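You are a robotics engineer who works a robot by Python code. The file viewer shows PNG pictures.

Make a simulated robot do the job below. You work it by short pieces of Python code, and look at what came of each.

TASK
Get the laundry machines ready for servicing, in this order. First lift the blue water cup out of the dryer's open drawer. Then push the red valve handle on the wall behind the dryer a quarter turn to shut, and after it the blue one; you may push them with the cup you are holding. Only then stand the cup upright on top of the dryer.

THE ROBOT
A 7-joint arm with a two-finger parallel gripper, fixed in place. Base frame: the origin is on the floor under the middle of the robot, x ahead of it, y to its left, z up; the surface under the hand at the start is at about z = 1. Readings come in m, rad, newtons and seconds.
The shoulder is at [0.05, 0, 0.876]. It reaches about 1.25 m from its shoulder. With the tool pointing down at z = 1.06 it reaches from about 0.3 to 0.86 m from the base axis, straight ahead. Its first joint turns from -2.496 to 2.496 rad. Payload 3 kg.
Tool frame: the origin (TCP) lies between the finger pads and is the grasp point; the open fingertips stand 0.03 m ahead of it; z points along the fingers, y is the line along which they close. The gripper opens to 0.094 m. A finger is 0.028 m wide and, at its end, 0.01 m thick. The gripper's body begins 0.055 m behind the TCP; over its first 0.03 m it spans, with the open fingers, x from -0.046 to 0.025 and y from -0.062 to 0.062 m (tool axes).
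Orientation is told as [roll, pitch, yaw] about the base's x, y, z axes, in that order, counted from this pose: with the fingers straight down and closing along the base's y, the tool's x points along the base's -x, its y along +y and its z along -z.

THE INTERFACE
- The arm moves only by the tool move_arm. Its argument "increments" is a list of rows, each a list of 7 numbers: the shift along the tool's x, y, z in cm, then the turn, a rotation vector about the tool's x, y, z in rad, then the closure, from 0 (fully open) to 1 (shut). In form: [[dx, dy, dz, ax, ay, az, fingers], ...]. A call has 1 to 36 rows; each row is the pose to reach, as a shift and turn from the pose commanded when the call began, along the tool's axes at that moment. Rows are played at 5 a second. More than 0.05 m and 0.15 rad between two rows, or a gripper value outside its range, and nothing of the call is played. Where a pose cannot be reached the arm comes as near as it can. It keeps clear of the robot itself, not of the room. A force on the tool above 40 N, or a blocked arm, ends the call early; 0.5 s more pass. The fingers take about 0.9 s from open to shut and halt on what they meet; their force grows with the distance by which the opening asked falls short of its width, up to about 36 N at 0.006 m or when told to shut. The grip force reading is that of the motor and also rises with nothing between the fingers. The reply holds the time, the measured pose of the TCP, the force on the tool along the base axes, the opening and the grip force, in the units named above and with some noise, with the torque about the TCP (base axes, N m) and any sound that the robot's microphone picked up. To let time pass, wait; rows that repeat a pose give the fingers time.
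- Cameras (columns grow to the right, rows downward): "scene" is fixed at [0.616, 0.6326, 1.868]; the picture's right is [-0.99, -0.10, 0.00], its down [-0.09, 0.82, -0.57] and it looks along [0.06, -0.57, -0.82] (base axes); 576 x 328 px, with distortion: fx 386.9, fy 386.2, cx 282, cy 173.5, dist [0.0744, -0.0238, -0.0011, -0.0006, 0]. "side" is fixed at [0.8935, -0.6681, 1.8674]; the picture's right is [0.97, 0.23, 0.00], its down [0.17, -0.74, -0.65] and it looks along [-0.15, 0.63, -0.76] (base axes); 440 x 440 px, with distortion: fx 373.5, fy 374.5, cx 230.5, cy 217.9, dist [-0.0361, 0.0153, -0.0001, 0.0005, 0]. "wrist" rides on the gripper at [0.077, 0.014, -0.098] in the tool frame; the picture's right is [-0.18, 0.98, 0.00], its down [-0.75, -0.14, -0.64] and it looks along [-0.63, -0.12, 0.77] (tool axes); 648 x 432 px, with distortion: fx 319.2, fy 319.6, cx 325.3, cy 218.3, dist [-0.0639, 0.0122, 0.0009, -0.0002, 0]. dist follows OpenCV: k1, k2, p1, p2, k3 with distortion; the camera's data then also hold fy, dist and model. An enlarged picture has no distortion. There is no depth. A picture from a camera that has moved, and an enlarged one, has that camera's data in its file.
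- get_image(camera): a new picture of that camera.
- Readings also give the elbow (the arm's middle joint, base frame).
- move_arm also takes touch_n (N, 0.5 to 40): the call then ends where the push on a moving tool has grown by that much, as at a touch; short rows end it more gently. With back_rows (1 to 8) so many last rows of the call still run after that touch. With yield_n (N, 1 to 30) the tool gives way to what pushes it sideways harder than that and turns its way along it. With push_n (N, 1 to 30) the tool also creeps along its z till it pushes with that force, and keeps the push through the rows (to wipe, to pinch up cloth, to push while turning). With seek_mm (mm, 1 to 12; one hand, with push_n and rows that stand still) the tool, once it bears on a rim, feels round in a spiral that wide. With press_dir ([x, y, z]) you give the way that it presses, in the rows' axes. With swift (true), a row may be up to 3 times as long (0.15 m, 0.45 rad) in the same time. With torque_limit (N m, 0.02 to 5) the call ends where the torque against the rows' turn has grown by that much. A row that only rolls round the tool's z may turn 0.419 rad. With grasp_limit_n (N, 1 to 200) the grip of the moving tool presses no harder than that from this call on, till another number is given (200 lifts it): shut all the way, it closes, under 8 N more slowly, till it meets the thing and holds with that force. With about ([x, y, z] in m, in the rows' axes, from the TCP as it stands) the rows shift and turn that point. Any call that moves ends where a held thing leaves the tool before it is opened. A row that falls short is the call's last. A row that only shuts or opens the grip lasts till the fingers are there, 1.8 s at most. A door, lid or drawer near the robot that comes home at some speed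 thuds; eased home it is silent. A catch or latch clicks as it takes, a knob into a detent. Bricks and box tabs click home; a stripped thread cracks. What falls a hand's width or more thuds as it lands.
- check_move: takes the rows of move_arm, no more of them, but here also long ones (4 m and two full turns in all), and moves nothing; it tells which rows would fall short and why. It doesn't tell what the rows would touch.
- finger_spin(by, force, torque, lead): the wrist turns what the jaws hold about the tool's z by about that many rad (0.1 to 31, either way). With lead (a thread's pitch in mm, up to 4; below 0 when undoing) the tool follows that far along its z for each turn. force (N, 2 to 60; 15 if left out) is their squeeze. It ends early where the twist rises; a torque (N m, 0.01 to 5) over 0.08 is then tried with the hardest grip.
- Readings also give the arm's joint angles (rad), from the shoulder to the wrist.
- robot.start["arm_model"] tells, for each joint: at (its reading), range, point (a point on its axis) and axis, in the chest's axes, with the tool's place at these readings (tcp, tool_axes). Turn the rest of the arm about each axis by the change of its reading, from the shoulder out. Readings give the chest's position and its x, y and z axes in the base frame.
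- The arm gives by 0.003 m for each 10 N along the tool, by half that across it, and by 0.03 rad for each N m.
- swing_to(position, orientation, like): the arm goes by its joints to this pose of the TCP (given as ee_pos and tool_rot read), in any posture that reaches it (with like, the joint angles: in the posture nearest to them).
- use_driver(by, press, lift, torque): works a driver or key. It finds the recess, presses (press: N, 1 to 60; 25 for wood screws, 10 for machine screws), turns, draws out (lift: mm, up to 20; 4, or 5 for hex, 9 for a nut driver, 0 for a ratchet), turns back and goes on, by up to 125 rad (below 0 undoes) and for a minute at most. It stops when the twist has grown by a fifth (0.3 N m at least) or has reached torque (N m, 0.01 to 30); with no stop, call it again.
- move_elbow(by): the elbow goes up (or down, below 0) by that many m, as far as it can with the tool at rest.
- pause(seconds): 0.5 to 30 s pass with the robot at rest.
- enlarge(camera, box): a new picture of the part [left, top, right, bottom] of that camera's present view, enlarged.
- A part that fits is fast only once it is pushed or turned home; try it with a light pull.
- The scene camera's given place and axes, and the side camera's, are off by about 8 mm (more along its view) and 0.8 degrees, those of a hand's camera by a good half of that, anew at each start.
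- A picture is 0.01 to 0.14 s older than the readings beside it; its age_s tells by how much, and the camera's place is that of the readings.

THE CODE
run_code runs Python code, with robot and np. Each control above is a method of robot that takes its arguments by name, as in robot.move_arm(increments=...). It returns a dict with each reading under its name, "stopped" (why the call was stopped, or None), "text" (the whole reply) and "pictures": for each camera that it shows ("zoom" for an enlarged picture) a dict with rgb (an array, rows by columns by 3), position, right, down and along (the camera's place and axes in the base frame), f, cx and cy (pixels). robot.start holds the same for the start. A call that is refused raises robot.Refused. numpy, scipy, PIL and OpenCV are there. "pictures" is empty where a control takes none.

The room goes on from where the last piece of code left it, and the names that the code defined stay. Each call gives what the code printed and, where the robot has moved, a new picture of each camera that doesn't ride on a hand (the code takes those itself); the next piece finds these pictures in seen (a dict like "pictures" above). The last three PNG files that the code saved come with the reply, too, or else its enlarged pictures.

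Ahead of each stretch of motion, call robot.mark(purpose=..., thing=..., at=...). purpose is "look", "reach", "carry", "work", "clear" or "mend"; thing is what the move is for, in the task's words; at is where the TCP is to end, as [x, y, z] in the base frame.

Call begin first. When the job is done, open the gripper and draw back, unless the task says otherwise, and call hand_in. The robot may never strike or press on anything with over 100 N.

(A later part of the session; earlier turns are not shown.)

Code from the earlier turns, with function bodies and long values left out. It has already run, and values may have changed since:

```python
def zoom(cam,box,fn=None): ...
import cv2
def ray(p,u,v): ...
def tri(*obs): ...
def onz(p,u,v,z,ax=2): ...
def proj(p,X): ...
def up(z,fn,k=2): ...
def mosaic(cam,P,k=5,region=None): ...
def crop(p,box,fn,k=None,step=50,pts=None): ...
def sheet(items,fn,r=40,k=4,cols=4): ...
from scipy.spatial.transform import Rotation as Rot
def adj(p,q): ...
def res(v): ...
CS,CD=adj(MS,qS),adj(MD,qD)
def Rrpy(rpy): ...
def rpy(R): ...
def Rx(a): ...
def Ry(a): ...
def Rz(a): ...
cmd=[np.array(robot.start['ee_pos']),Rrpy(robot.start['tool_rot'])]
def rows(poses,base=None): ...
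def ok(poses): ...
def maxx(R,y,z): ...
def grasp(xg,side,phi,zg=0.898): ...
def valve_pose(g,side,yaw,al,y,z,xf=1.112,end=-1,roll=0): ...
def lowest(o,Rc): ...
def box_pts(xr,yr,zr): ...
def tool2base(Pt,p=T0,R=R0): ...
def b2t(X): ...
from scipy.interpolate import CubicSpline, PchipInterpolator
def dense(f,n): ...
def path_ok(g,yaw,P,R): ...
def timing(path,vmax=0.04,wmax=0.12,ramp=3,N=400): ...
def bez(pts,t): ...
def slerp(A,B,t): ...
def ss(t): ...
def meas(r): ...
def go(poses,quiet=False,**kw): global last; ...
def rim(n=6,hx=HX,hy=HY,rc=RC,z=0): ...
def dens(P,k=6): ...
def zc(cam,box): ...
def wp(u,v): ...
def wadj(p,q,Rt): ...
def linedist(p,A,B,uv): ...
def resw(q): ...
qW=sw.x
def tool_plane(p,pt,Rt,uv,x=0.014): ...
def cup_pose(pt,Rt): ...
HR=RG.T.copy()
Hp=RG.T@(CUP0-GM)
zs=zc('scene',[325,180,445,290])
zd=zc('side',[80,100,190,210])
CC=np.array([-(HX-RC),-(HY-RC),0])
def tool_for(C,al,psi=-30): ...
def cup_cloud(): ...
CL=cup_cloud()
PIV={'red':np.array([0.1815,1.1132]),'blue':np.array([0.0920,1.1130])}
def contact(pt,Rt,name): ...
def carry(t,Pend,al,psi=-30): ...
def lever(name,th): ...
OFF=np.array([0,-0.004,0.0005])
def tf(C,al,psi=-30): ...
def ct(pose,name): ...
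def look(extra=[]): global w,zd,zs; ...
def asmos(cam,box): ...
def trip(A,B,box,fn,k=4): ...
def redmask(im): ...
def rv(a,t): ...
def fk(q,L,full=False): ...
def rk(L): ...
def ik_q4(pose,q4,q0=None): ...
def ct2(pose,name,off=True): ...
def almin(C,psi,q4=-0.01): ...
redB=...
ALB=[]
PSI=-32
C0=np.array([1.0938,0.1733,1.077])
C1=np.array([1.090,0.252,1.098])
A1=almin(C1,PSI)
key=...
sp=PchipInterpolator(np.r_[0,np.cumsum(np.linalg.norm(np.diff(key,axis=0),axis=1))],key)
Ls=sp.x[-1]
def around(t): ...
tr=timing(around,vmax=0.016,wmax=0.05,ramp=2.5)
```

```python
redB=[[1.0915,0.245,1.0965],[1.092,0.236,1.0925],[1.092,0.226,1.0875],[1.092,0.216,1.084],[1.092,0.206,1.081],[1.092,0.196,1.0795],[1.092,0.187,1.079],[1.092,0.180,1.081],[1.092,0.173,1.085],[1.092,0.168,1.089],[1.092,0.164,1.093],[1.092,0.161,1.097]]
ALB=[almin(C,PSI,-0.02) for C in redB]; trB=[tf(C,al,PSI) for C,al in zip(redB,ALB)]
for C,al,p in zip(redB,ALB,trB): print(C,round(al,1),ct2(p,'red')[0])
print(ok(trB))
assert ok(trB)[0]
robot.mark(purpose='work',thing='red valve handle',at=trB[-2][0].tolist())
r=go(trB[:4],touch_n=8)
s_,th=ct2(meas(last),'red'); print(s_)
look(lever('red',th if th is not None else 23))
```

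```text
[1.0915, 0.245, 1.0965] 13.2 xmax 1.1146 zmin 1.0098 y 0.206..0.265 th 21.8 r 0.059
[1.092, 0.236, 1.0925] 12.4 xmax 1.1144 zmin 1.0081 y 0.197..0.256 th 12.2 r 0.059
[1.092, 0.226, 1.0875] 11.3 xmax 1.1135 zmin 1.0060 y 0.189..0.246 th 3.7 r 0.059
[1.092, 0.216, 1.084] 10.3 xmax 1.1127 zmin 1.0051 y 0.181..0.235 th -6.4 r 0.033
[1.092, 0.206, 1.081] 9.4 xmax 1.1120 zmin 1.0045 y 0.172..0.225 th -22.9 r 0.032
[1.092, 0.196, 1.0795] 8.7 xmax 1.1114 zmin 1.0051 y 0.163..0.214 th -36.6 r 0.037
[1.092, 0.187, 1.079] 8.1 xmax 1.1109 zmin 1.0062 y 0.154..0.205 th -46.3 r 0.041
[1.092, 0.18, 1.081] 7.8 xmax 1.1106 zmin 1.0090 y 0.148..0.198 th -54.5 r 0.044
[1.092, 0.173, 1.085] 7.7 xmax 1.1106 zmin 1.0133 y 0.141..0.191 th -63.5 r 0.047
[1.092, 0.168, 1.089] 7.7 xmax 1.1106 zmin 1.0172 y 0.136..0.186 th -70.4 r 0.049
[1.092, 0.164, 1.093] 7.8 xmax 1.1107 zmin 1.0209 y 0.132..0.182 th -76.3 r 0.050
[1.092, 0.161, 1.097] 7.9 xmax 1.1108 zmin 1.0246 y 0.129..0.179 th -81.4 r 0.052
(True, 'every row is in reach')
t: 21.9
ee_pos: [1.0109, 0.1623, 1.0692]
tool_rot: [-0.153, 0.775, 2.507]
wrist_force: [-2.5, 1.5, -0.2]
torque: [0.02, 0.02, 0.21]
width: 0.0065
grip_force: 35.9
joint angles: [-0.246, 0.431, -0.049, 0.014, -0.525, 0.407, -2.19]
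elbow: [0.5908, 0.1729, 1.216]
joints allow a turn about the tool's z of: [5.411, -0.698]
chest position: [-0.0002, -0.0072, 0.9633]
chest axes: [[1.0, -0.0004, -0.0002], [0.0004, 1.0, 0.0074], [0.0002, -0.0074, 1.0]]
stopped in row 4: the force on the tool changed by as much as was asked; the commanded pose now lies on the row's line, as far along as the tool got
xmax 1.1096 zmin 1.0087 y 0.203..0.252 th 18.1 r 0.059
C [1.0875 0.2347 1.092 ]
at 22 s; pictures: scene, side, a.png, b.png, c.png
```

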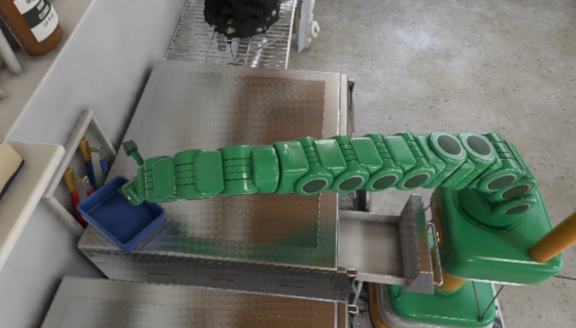

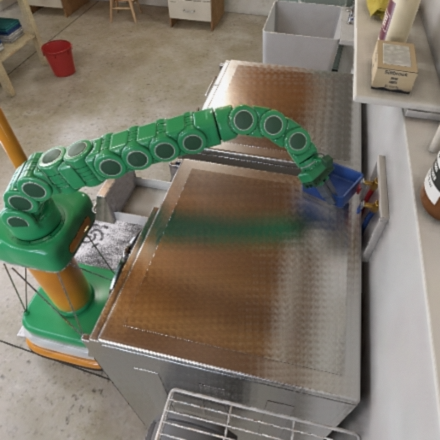

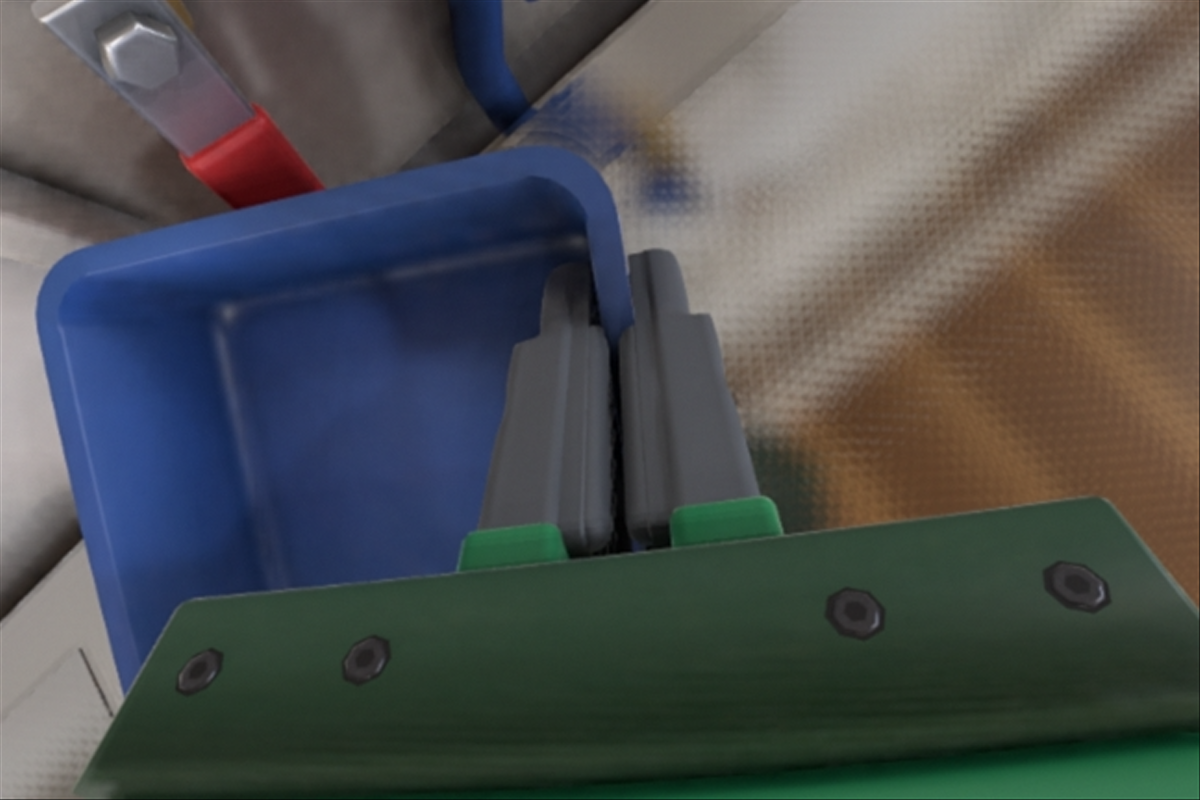

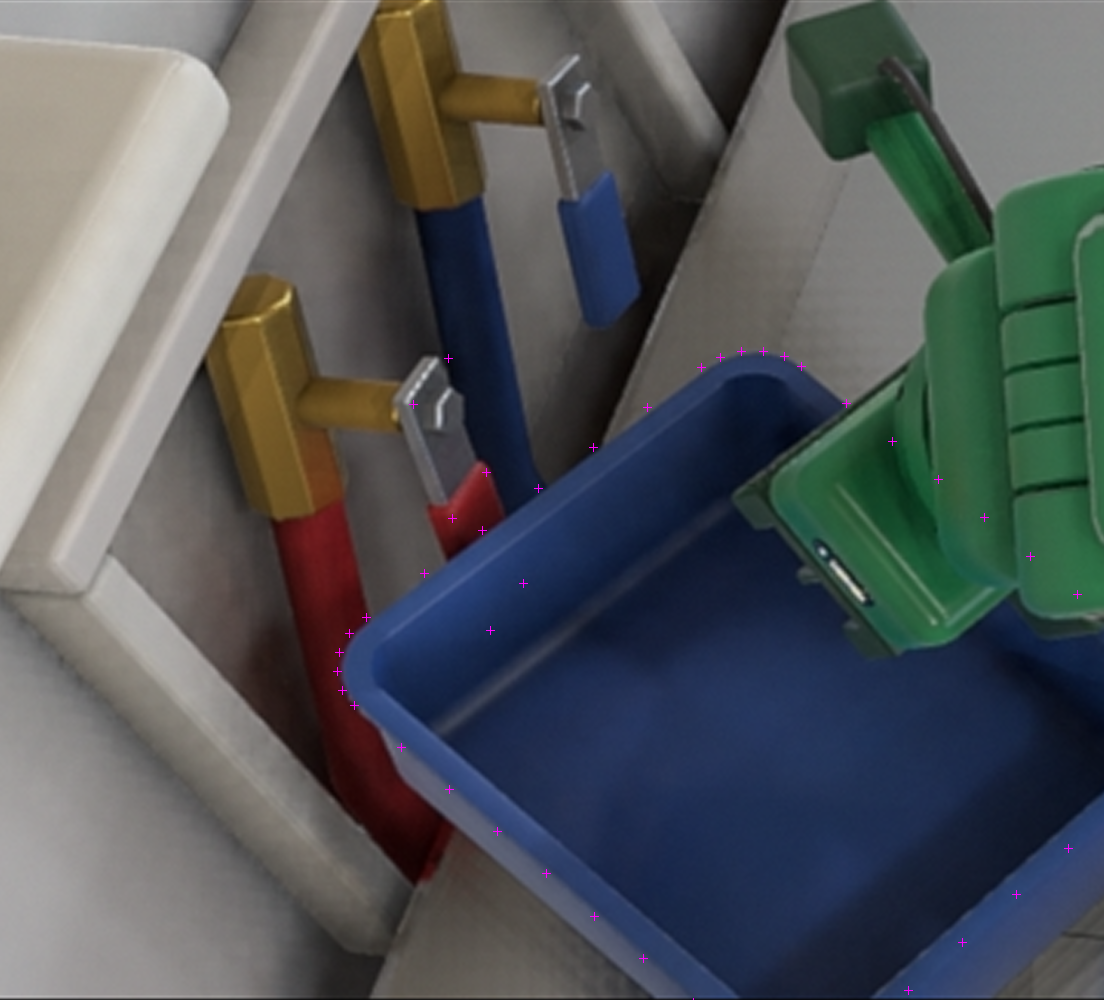

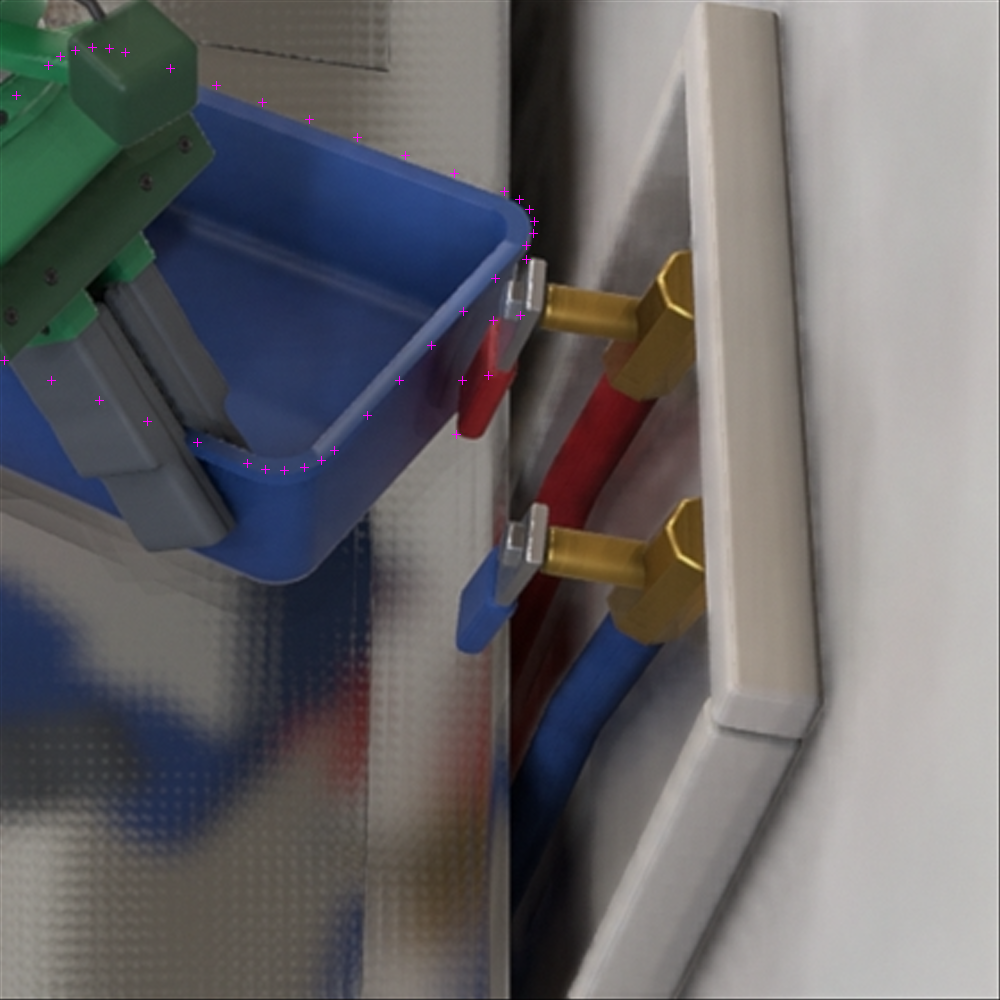

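```python
def tf3(C,al,psi,be):
    Rc=Rx(be)@Ry(-al)@Rz(180+psi); o=np.array(C)-OFF-Rc@CC; Rt=Rc@HR.T
    return (o-Rt@Hp,Rt,1.0)
CLs=CL[(CL[:,0]<-0.03)&(CL[:,1]<0.02)]; CLb=CL[CL[:,2]<-0.0499]
def zmin_(pose):
    o,Rc=cup_pose(pose[0]+OFF,pose[1]); return (CLb@Rc[2]).min()+o[2]
def th_(pose,name,dx=0):
    o,Rc=cup_pose(pose[0]+OFF,pose[1]); X=CLs@Rc.T+o+[dx,0,0]
    S_=X[(X[:,0]>1.0928)&(X[:,0]<1.0995)]; d=S_[:,1:]-PIV[name]; rr=np.hypot(*d.T); m=rr<0.0606
    if not m.any(): return 90,0
    th=np.arctan2(d[m,0],-d[m,1])-np.arcsin(np.clip(0.0085/rr[m],0,1)); i=th.argmin(); return np.degrees(th[i]),rr[m][i]
def solve(name,theta,psi,be,zfloor=1.004,zwant=None,cx=1.092,q4=-0.025,amin=2):
    C=np.array([cx,PIV[name][0]+0.02,1.078]); al=8
    for it in range(3):
        a=[ik_q4(tf3(C,x,psi,be),q4)[0] for x in(al-1,al+1)]; al=max(amin,al-1+2*(-a[0])/(a[1]-a[0]))
        C[2]+=zfloor-zmin_(tf3(C,al,psi,be))
        if zwant: C[2]=max(C[2],zwant)
        lo,hi=PIV[name][0]-0.04,PIV[name][0]+0.09
        for j in range(12):
            C[1]=(lo+hi)/2
            if th_(tf3(C,al,psi,be),name)[0]>theta: hi=C[1]
            else: lo=C[1]
    p=tf3(C,al,psi,be); t,r_=th_(p,name)
    o,Rc=cup_pose(p[0],p[1]); tt=Rc[:,1]; d=np.array([0,np.sin(np.radians(t)),-np.cos(np.radians(t))]); n=np.cross(tt,d); n/=np.linalg.norm(n)
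    return C.copy(),al,r_,1/np.hypot(n[1],n[2])/r_
for psi,be in((-32,0),(-32,12),(-32,18),(-38,12),(-38,18),(-45,18)):
    print(psi,be)
    for theta in(0,-20,-40):
        C,al,r_,f=solve('red',theta,psi,be); print('  ',theta,C,round(al,1),round(r_,3),round(f))
```

```text
-32 0
   0 [1.092  0.2206 1.0824] 10.1 0.06 32
   -20 [1.092  0.2071 1.0793] 9.0 0.034 52
   -40 [1.092  0.1903 1.076 ] 7.8 0.042 36
-32 12
   0 [1.092  0.2182 1.078 ] 7.1 0.042 44
   -20 [1.092  0.2035 1.0773] 6.2 0.042 39
   -40 [1.092  0.185  1.0765] 5.3 0.049 28
-32 18
   0 [1.092  0.2174 1.085 ] 6.2 0.038 47
   -20 [1.092  0.2043 1.0844] 5.5 0.038 41
   -40 [1.092  0.1879 1.0837] 4.7 0.044 29
-38 12
   0 [1.092  0.2143 1.0795] 8.9 0.04 40
   -20 [1.092  0.2004 1.0786] 7.9 0.04 36
   -40 [1.092  0.1827 1.0775] 6.8 0.047 26
-38 18
   0 [1.092  0.2136 1.0856] 8.0 0.036 43
   -20 [1.092  0.2011 1.0849] 7.2 0.036 38
   -40 [1.092  0.1855 1.0841] 6.3 0.042 28
-45 18
   0 [1.092  0.2103 1.0877] 11.2 0.035 39
   -20 [1.092  0.1989 1.0868] 10.3 0.033 37
   -40 [1.092  0.1845 1.0858] 9.3 0.038 28
at 22 s; pictures: none, as the robot has not moved
```

```python
plan=[(10,-33,2,1.0905),(3,-35,5,1.086),(-5,-37,8,1.082),(-14,-38,10.5,None),(-24,-38,11,None),(-34,-38,11,None),(-44,-38,11,None),(-53,-38,11,1.079)]
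tr=[]
for theta,psi,be,zw in plan:
    C,al,r_,f=solve('red',theta,psi,be,zwant=zw); p=tf3(C,al,psi,be); tr.append(p); print(theta,C,round(al,1),round(f),p[0],ct2(p,'red')[0])
print(cmd[0],ok(tr))
assert ok(tr)[0]
robot.mark(purpose='work',thing='red valve handle',at=tr[-1][0].tolist())
r=go(tr,touch_n=16)
s_,th=ct2(meas(last),'red'); print(s_)
look(lever('red',th if th is not None else 23))
```

```text
10 [1.092  0.2301 1.0905] 11.3 32 [1.0123 0.1616 1.0657] xmax 1.1136 zmin 1.0084 y 0.196..0.252 th 10.0 r 0.059
3 [1.092  0.2186 1.086 ] 10.1 53 [1.0094 0.1542 1.0589] xmax 1.1126 zmin 1.0070 y 0.191..0.243 th 3.0 r 0.033
-5 [1.092  0.2119 1.082 ] 9.4 44 [1.0067 0.1519 1.0524] xmax 1.1120 zmin 1.0054 y 0.187..0.239 th -5.0 r 0.037
-14 [1.092  0.2046 1.0773] 8.4 37 [1.0053 0.1472 1.0466] xmax 1.1111 zmin 1.0040 y 0.180..0.233 th -14.0 r 0.040
-24 [1.092  0.1971 1.0773] 7.8 34 [1.0051 0.1399 1.0469] xmax 1.1107 zmin 1.0040 y 0.173..0.226 th -24.0 r 0.041
-34 [1.092  0.1884 1.0767] 7.3 29 [1.0049 0.131  1.0471] xmax 1.1102 zmin 1.0040 y 0.164..0.217 th -34.0 r 0.045
-44 [1.092  0.1774 1.0761] 6.6 24 [1.0047 0.1198 1.0475] xmax 1.1097 zmin 1.0040 y 0.153..0.205 th -44.0 r 0.051
-53 [1.092  0.1684 1.079 ] 6.3 20 [1.0047 0.1107 1.0508] xmax 1.1094 zmin 1.0072 y 0.144..0.196 th -53.0 r 0.054
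[1.0109 0.1623 1.0692] (True, 'every row is in reach')
t: 25.1
ee_pos: [1.0039, 0.1112, 1.0492]
tool_rot: [-0.25, 0.552, 2.332]
wrist_force: [-5.2, 4.1, -3.3]
torque: [-0.24, 0.13, 0.59]
width: 0.007
grip_force: 35.8
joint angles: [-0.209, 0.445, -0.009, -0.023, -0.326, 0.463, -2.203]
elbow: [0.6111, 0.1235, 1.2108]
joints allow a turn about the tool's z of: [5.236, -0.698]
chest position: [-0.0002, -0.0072, 0.9633]
chest axes: [[1.0, -0.0004, -0.0002], [0.0004, 1.0, 0.0074], [0.0002, -0.0074, 1.0]]
xmax 1.1084 zmin 1.0054 y 0.146..0.196 th -50.3 r 0.054
C [1.0913 0.1691 1.0767]
at 25 s; pictures: scene, side, a.png, b.png, c.png
```

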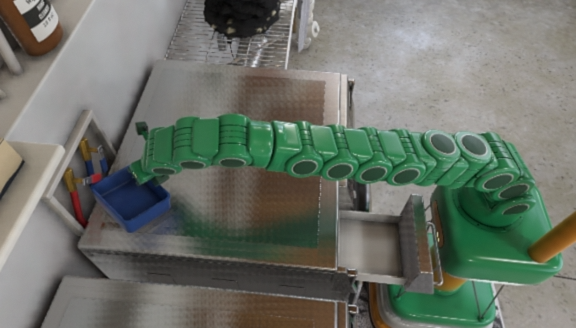

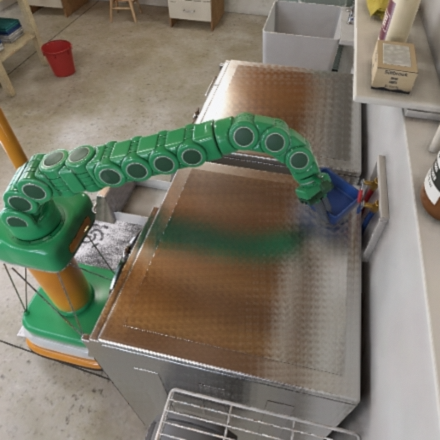

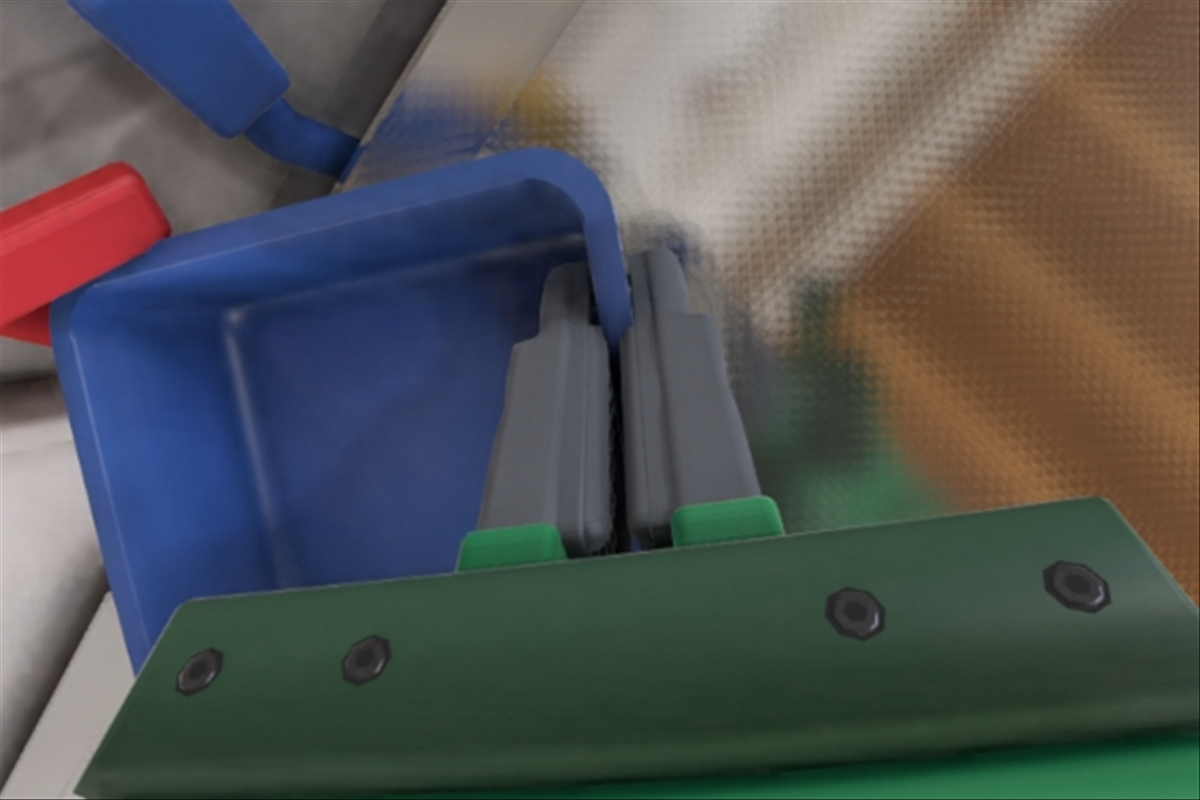

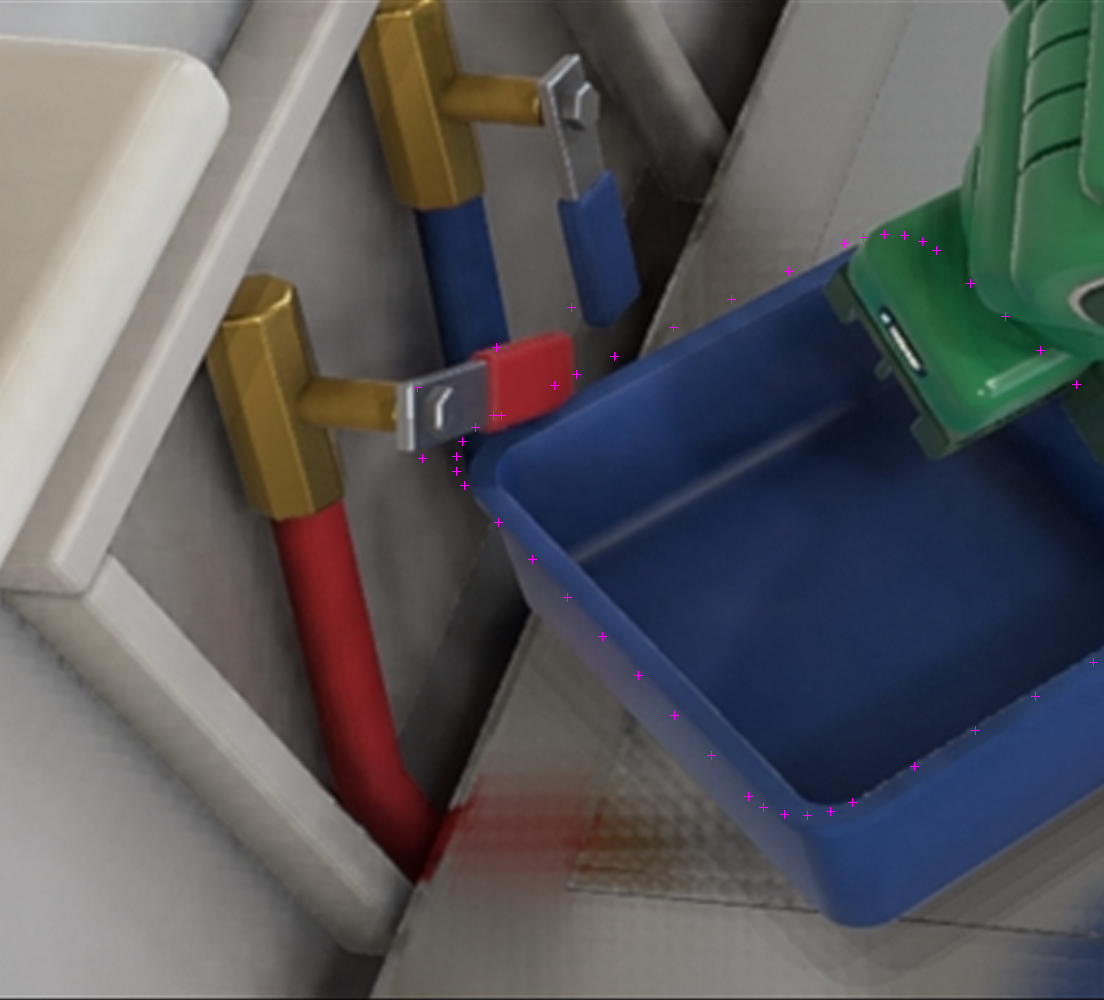

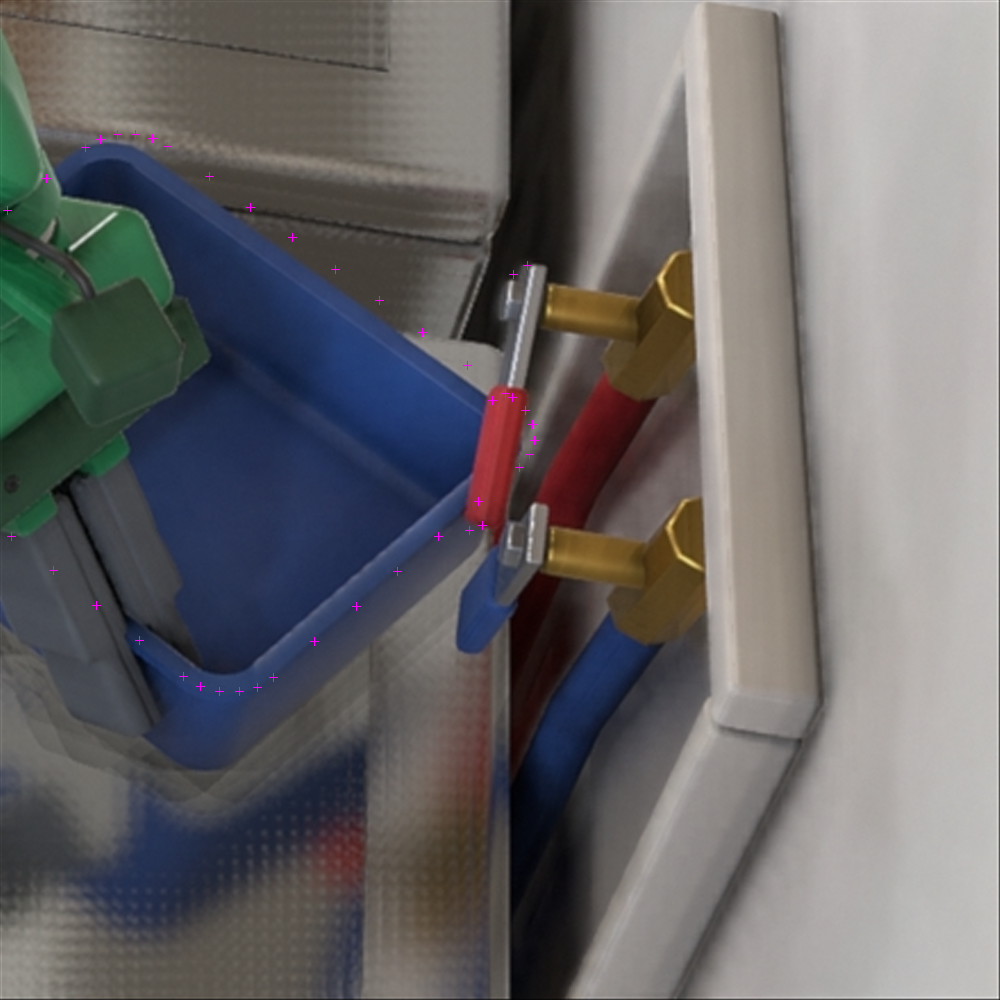

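```python
Cs=np.array([1.092,0.1684,1.079]); tr=[]
for dy,dz in((-0.004,0.0035),(-0.008,0.0075),(-0.0115,0.012),(-0.0145,0.016),(-0.017,0.020),(-0.019,0.024),(-0.0205,0.028)):
    p=tf3(Cs+[0,dy,dz],6.3+dz*30,-38,11); tr.append(p); print(ct2(p,'red')[0])
assert ok(tr)[0]
robot.mark(purpose='work',thing='red valve handle',at=tr[-2][0].tolist())
r=go(tr,touch_n=6)
s_,th=ct2(meas(last),'red'); print(s_)
look(lever('red',-67))
```

```text
xmax 1.1095 zmin 1.0106 y 0.140..0.192 th -58.5 r 0.054
xmax 1.1096 zmin 1.0145 y 0.136..0.188 th -64.3 r 0.055
xmax 1.1097 zmin 1.0189 y 0.133..0.185 th -70.0 r 0.056
xmax 1.1098 zmin 1.0227 y 0.130..0.182 th -75.1 r 0.049
xmax 1.1099 zmin 1.0266 y 0.127..0.180 th -82.9 r 0.019
xmax 1.1100 zmin 1.0305 y 0.125..0.178 th -99.8 r 0.015
xmax 1.1101 zmin 1.0344 y 0.124..0.176 th -115.9 r 0.015
t: 27.5
ee_pos: [1.0025, 0.0933, 1.0657]
tool_rot: [-0.234, 0.553, 2.332]
wrist_force: [-2.5, 2.8, -6.7]
torque: [-0.35, 0.37, 0.36]
width: 0.0071
grip_force: 35.8
joint angles: [-0.185, 0.464, -0.014, -0.068, -0.321, 0.504, -2.251]
elbow: [0.6126, 0.1164, 1.2023]
joints allow a turn about the tool's z of: [5.236, -0.698]
chest position: [-0.0002, -0.0072, 0.9633]
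chest axes: [[1.0, -0.0004, -0.0003], [0.0004, 1.0, 0.0074], [0.0003, -0.0074, 1.0]]
stopped in row 7: the force on the tool changed by as much as was asked; the commanded pose now lies on the row's line, as far along as the tool got
xmax 1.1074 zmin 1.0218 y 0.129..0.177 th -72.9 r 0.059
C [1.0907 0.1508 1.0917]
at 27 s; pictures: scene, side, a.png, b.png, c.png
```

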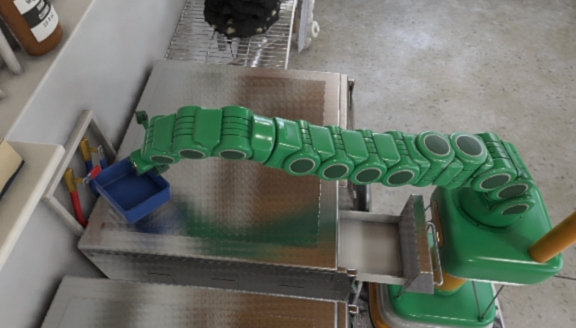

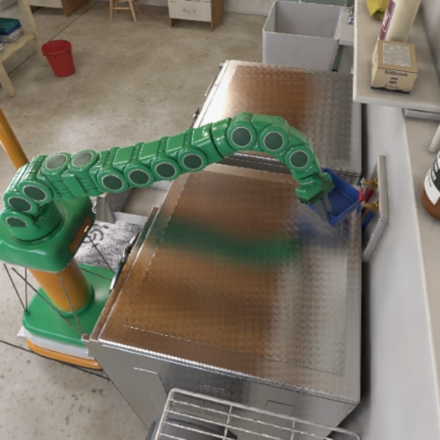

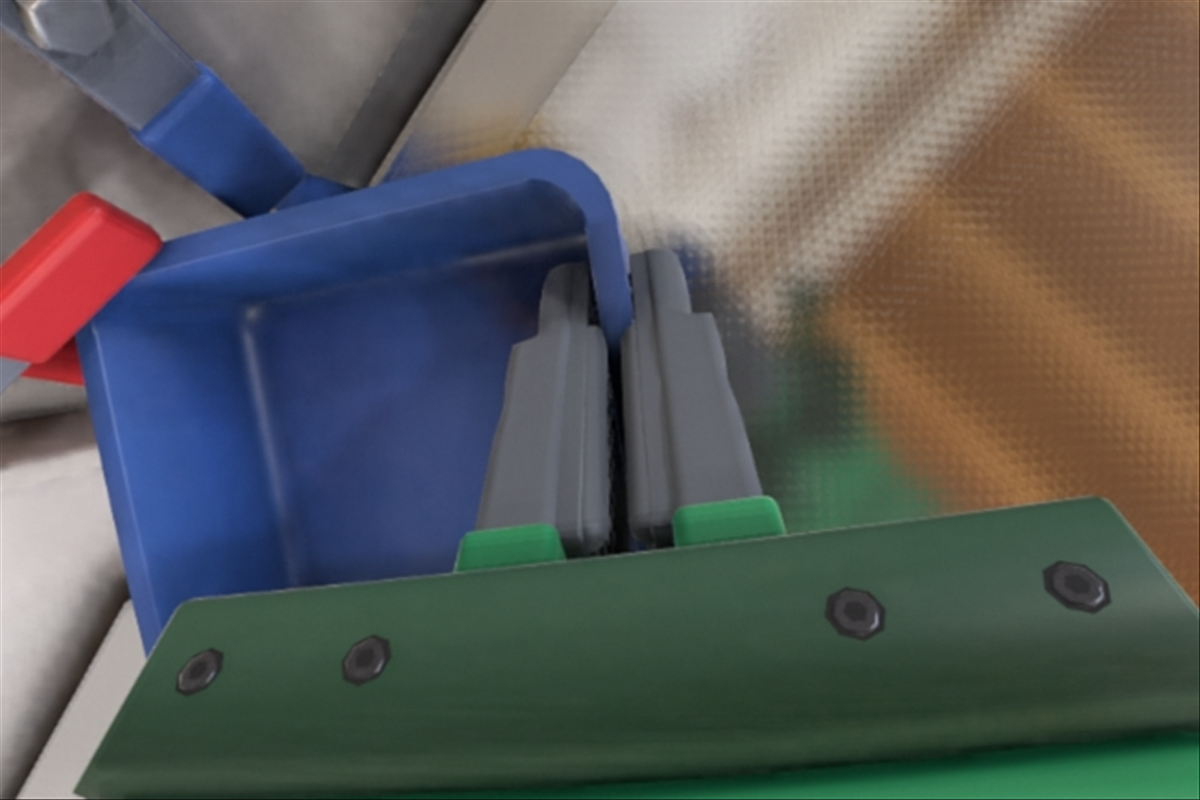

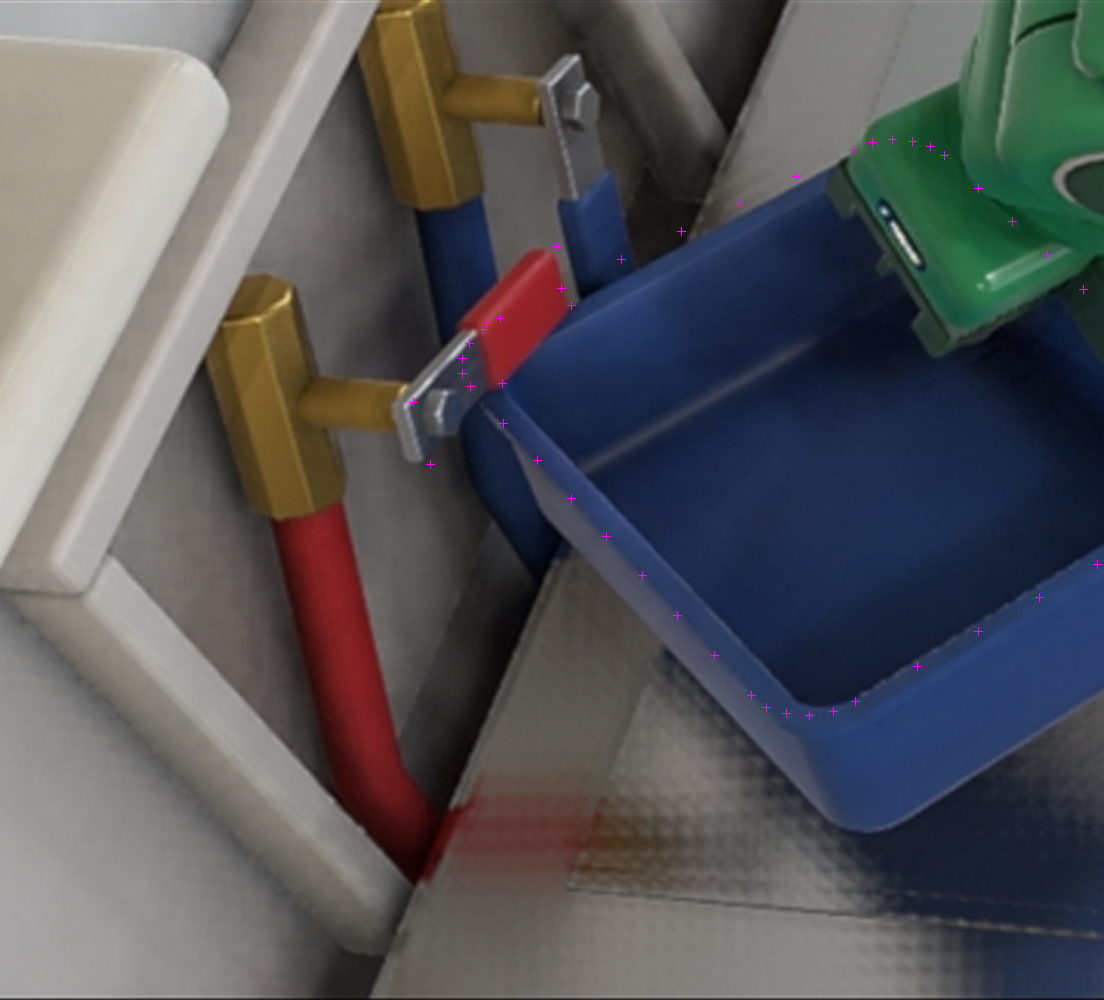

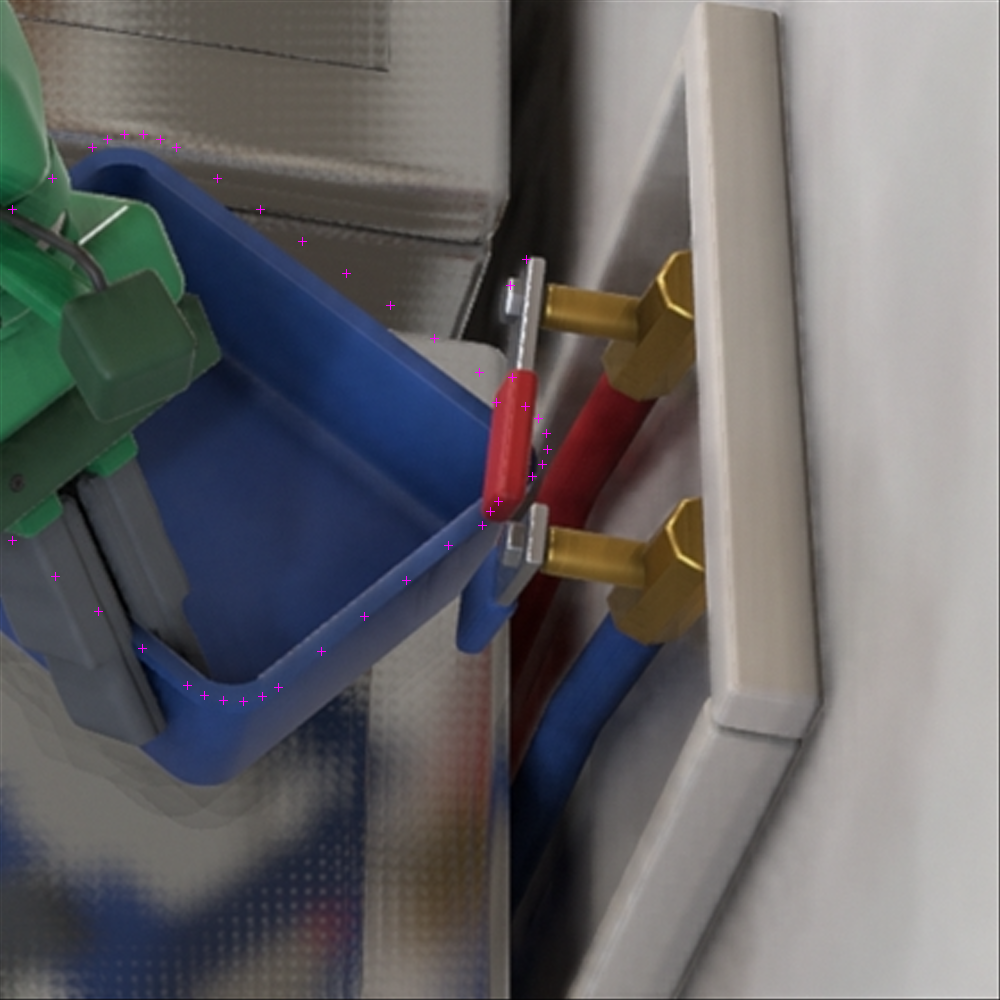

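```python
def upper_edge_angle(P,name,pts):
    X=np.array([onz(P,u,v,1.0945,0) for u,v in pts]); return X
N=asmos('scene',[60,135,140,197]); N2=asmos('side',[335,165,405,235])
def sleeve_mask(P,name,th,box,par,k=3):
    r0,r1,hw,x0,x1,dy,dz=par
    t=np.radians(th); d=np.array([np.sin(t),-np.cos(t)]); n=np.array([np.cos(t),np.sin(t)]); b=0.0012; Q=[]
    for r,sr in((r0,1),(r1,-1)):
        for s in(-1,1):
            for x,sx in((x0,1),(x1,-1)):
                for e in((0,b,b),(b,0,b),(b,b,0)):
                    Q.append(proj(P,np.r_[x+sx*e[0],PIV[name]+[dy,dz]+(r+sr*e[1])*d+s*(hw-e[2])*n]))
    Q=(np.array(Q)-box[:2]+0.5)*k-0.5; m=np.zeros(((box[3]-box[1])*k,(box[2]-box[0])*k),np.uint8)
    cv2.fillConvexPoly(m,cv2.convexHull((Q*16).astype(np.int32)),255,cv2.LINE_AA,4)
    return cv2.resize(m,None,fx=1/k,fy=1/k,interpolation=cv2.INTER_AREA)/255.
def rmask(P,box):
    im=P['rgb'][box[1]:box[3],box[0]:box[2]].astype(float); return np.clip((im[...,0]/(im.sum(2)+1)-0.42)/0.12,0,1)
from scipy.optimize import minimize
bS0=np.array([432,925,500,1025]); bD0=np.array([1775,905,1812,968]); 
def cost0(v): return sum(((sleeve_mask(P,'red',v[0],b,[*(v[1:6]/1000),0,0])-rmask(P,b))**2).sum() for P,b in((CS,bS0),(CD,bD0)))
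v0=np.array([23,24,60,9,1092.8,1100.5]); s0=minimize(cost0,v0,method='Nelder-Mead',options=dict(initial_simplex=np.vstack([v0,v0+np.eye(6)*1.5]),maxfev=600)); print(s0.x,s0.fun)
PAR=[*(s0.x[1:6]/1000),0,0]
bS1=np.array([455,815,530,910]); bD1=np.array([1785,925,1822,1015])
ths=np.arange(-75,-55,0.5)
for P,b in((N,bS1),(N2,bD1)):
    c=[((sleeve_mask(P,'red',t,b,PAR)-rmask(P,b))**2).sum() for t in ths]; print(ths[np.argmin(c)],min(c))
crop(N,[400,720,580,960],'a.png',step=0,pts=[proj(N,x) for x in lever('red',s0.x[0]-90)])
```

```text
[  24.2862   26.2399   59.6587    8.9462 1092.2959 1099.0804] 306.98895962496204
-67.0 154.01395903448935
-70.0 94.16214015746496
at 27 s; pictures: a.png
```

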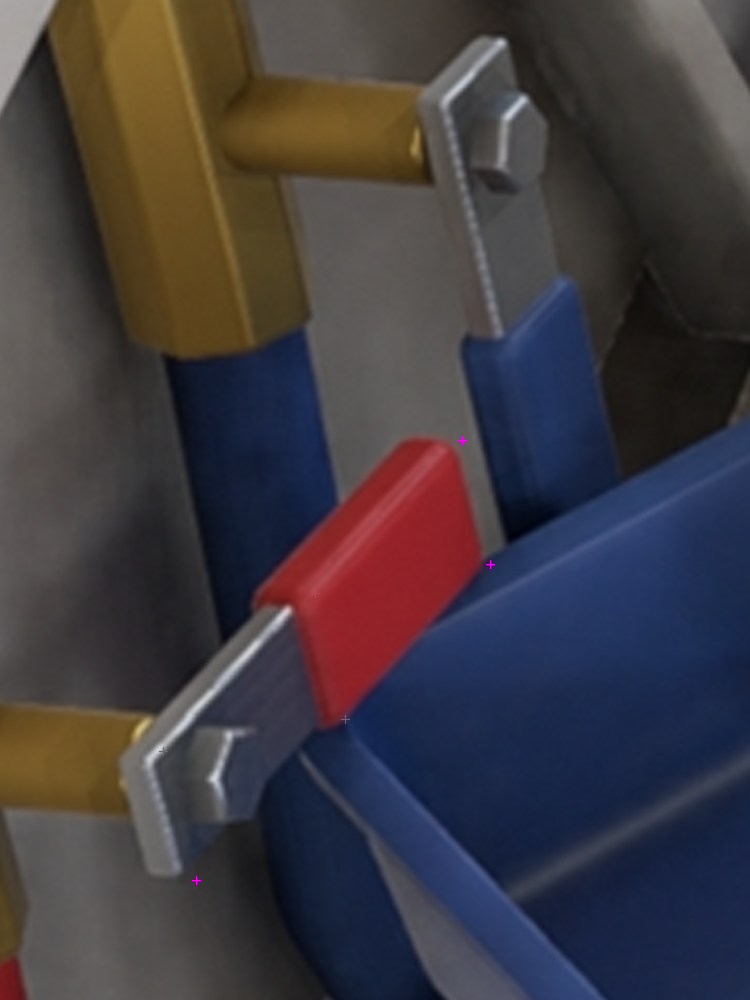

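```python
def red_gap(pose):
    o,Rc=cup_pose(pose[0]+OFF,pose[1]); X=CLs@Rc.T+o
    t=np.radians(-67); d=np.array([0,np.sin(t),-np.cos(t)]); n=np.array([0,np.cos(t),np.sin(t)])
    Y=X-np.r_[1.096,PIV['red']]; e=np.c_[np.abs(Y[:,0])-0.0037,np.abs(Y@d-0.025)-0.035,np.abs(Y@n)-0.009]
    return round(float(np.linalg.norm(np.maximum(e,0),axis=1).min()),4)
for psi,be in((-38,3),(-38,7),(-45,5),(-45,9),(-52,9)):
    print(psi,be)
    for theta in(20,0,-20,-40):
        C,al,r_,f=solve('blue',theta,psi,be,q4=-0.01); print('  ',theta,C,round(al,1),round(r_,3),round(f),'red gap',red_gap(tf3(C,al,psi,be)))
```

```text
-38 3
   20 [1.092  0.1425 1.0719] 6.3 0.053 30 red gap 0.0095
   0 [1.092  0.1253 1.0693] 5.3 0.046 35 red gap 0.0112
   -20 [1.092  0.1087 1.0672] 4.6 0.048 32 red gap 0.0133
   -40 [1.092  0.0864 1.0648] 3.7 0.058 23 red gap 0.0243
-38 7
   20 [1.092  0.1433 1.0702] 5.7 0.057 29 red gap 0.0121
   0 [1.092  0.1252 1.0691] 4.9 0.048 34 red gap 0.011
   -20 [1.092  0.1084 1.0684] 4.2 0.048 31 red gap 0.0106
   -40 [1.092  0.0873 1.0677] 3.5 0.056 23 red gap 0.0209
-45 5
   20 [1.092  0.1391 1.076 ] 8.5 0.06 24 red gap 0.0051
   0 [1.092  0.1222 1.0732] 7.4 0.044 32 red gap 0.0066
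   -20 [1.092  0.1062 1.0709] 6.6 0.044 30 red gap 0.0087
   -40 [1.092  0.0854 1.0684] 5.6 0.054 22 red gap 0.0192
-45 9
   20 [1.092  0.1386 1.0748] 7.9 0.052 27 red gap 0.007
   0 [1.092  0.1219 1.0738] 7.0 0.045 31 red gap 0.0054
   -20 [1.092  0.1063 1.073 ] 6.3 0.044 30 red gap 0.0051
   -40 [1.092  0.0871 1.0721] 5.6 0.051 23 red gap 0.0155
-52 9
   20 [1.092  0.1361 1.079 ] 11.5 0.06 22 red gap 0.0019
   0 [1.092  0.1197 1.0777] 10.4 0.039 32 red gap 0.0009
   -20 [1.092  0.106  1.0767] 9.6 0.039 30 red gap 0.0008
   -40 [1.092  0.0885 1.0756] 8.8 0.046 23 red gap 0.0099
at 27 s; pictures: none, as the robot has not moved
```

```python
C,al,r_,f=solve('blue',24,-41,8,zfloor=1.007,q4=-0.01); C[1]+=0.009; print(C,al)
pB=tf3(C,al,-41,8); print(ct2(pB,'blue')[0],red_gap(pB))
p0,Ra=cmd[0].copy(),cmd[1].copy()
tr=[(p0+(pB[0]-p0)*t,slerp(Ra,pB[1],t),1.0) for t in(0.2,0.55,0.85,1.0)]
for p in tr: print(p[0],ct2(p,'blue')[0],red_gap(p))
assert ok(tr)[0]
robot.mark(purpose='reach',thing='blue valve handle',at=pB[0].tolist())
r=go(tr)
print(ct2(meas(last),'blue')[0], 'err',meas(last)[0]-cmd[0], Rot.from_matrix(meas(last)[1]@cmd[1].T).as_rotvec())
def look(extra=[],bs=[60,135,175,250],bd=[285,160,400,275]):
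    global w,zs,zd
    pt,Rt=meas(last); o,Rc=cup_pose(pt,Rt); o=o+OFF
    w=wadj(robot.get_image(camera='wrist')['pictures']['wrist'],qW,Rt)
    zs=zc('scene',bs); zd=zc('side',bd)
    Q=[o+Rc@x for x in dens(rim())]+list(extra)
    crop(w,[0,0,648,432],'a.png',step=0)
    crop(zs,[110,0,470,326],'b.png',step=0,pts=[proj(zs,x) for x in Q]); crop(zd,[0,0,440,440],'c.png',step=0,pts=[proj(zd,x) for x in Q])
    print('C',o+Rc@CC)
look(lever('red',-67))
```

```text
[1.092  0.1527 1.0755] 6.831368182528521
xmax 1.1099 zmin 1.0070 y 0.130..0.180 th 32.2 r 0.059 0.0088
[1.0023 0.0943 1.0626] xmax 1.1079 zmin 1.0188 y 0.129..0.177 th 35.3 r 0.060 0.0
[1.0019 0.0961 1.0571] xmax 1.1088 zmin 1.0137 y 0.129..0.178 th 35.6 r 0.053 0.0019
[1.0016 0.0977 1.0524] xmax 1.1095 zmin 1.0092 y 0.129..0.179 th 33.3 r 0.057 0.0065
[1.0015 0.0985 1.0501] xmax 1.1099 zmin 1.0070 y 0.130..0.180 th 32.2 r 0.059 0.0088
t: 28.8
ee_pos: [1.0033, 0.0964, 1.0542]
tool_rot: [-0.249, 0.595, 2.266]
wrist_force: [0.0, -0.4, -0.5]
torque: [-0.03, 0.03, 0.02]
width: 0.0067
grip_force: 35.8
joint angles: [-0.213, 0.443, -0.01, -0.019, -0.394, 0.459, -2.135]
elbow: [0.6088, 0.1295, 1.2123]
joints allow a turn about the tool's z of: [5.236, -0.873]
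chest position: [-0.0002, -0.0073, 0.9633]
chest axes: [[1.0, -0.0004, -0.0002], [0.0004, 1.0, 0.0075], [0.0002, -0.0075, 1.0]]
xmax 1.1129 zmin 1.0107 y 0.124..0.179 th 29.0 r 0.061 err [ 0.0018 -0.0021  0.0041] [ 0.0101 -0.0221 -0.0118]
C [1.0939 0.1493 1.0822]
at 29 s; pictures: scene, side, a.png, b.png, c.png
```

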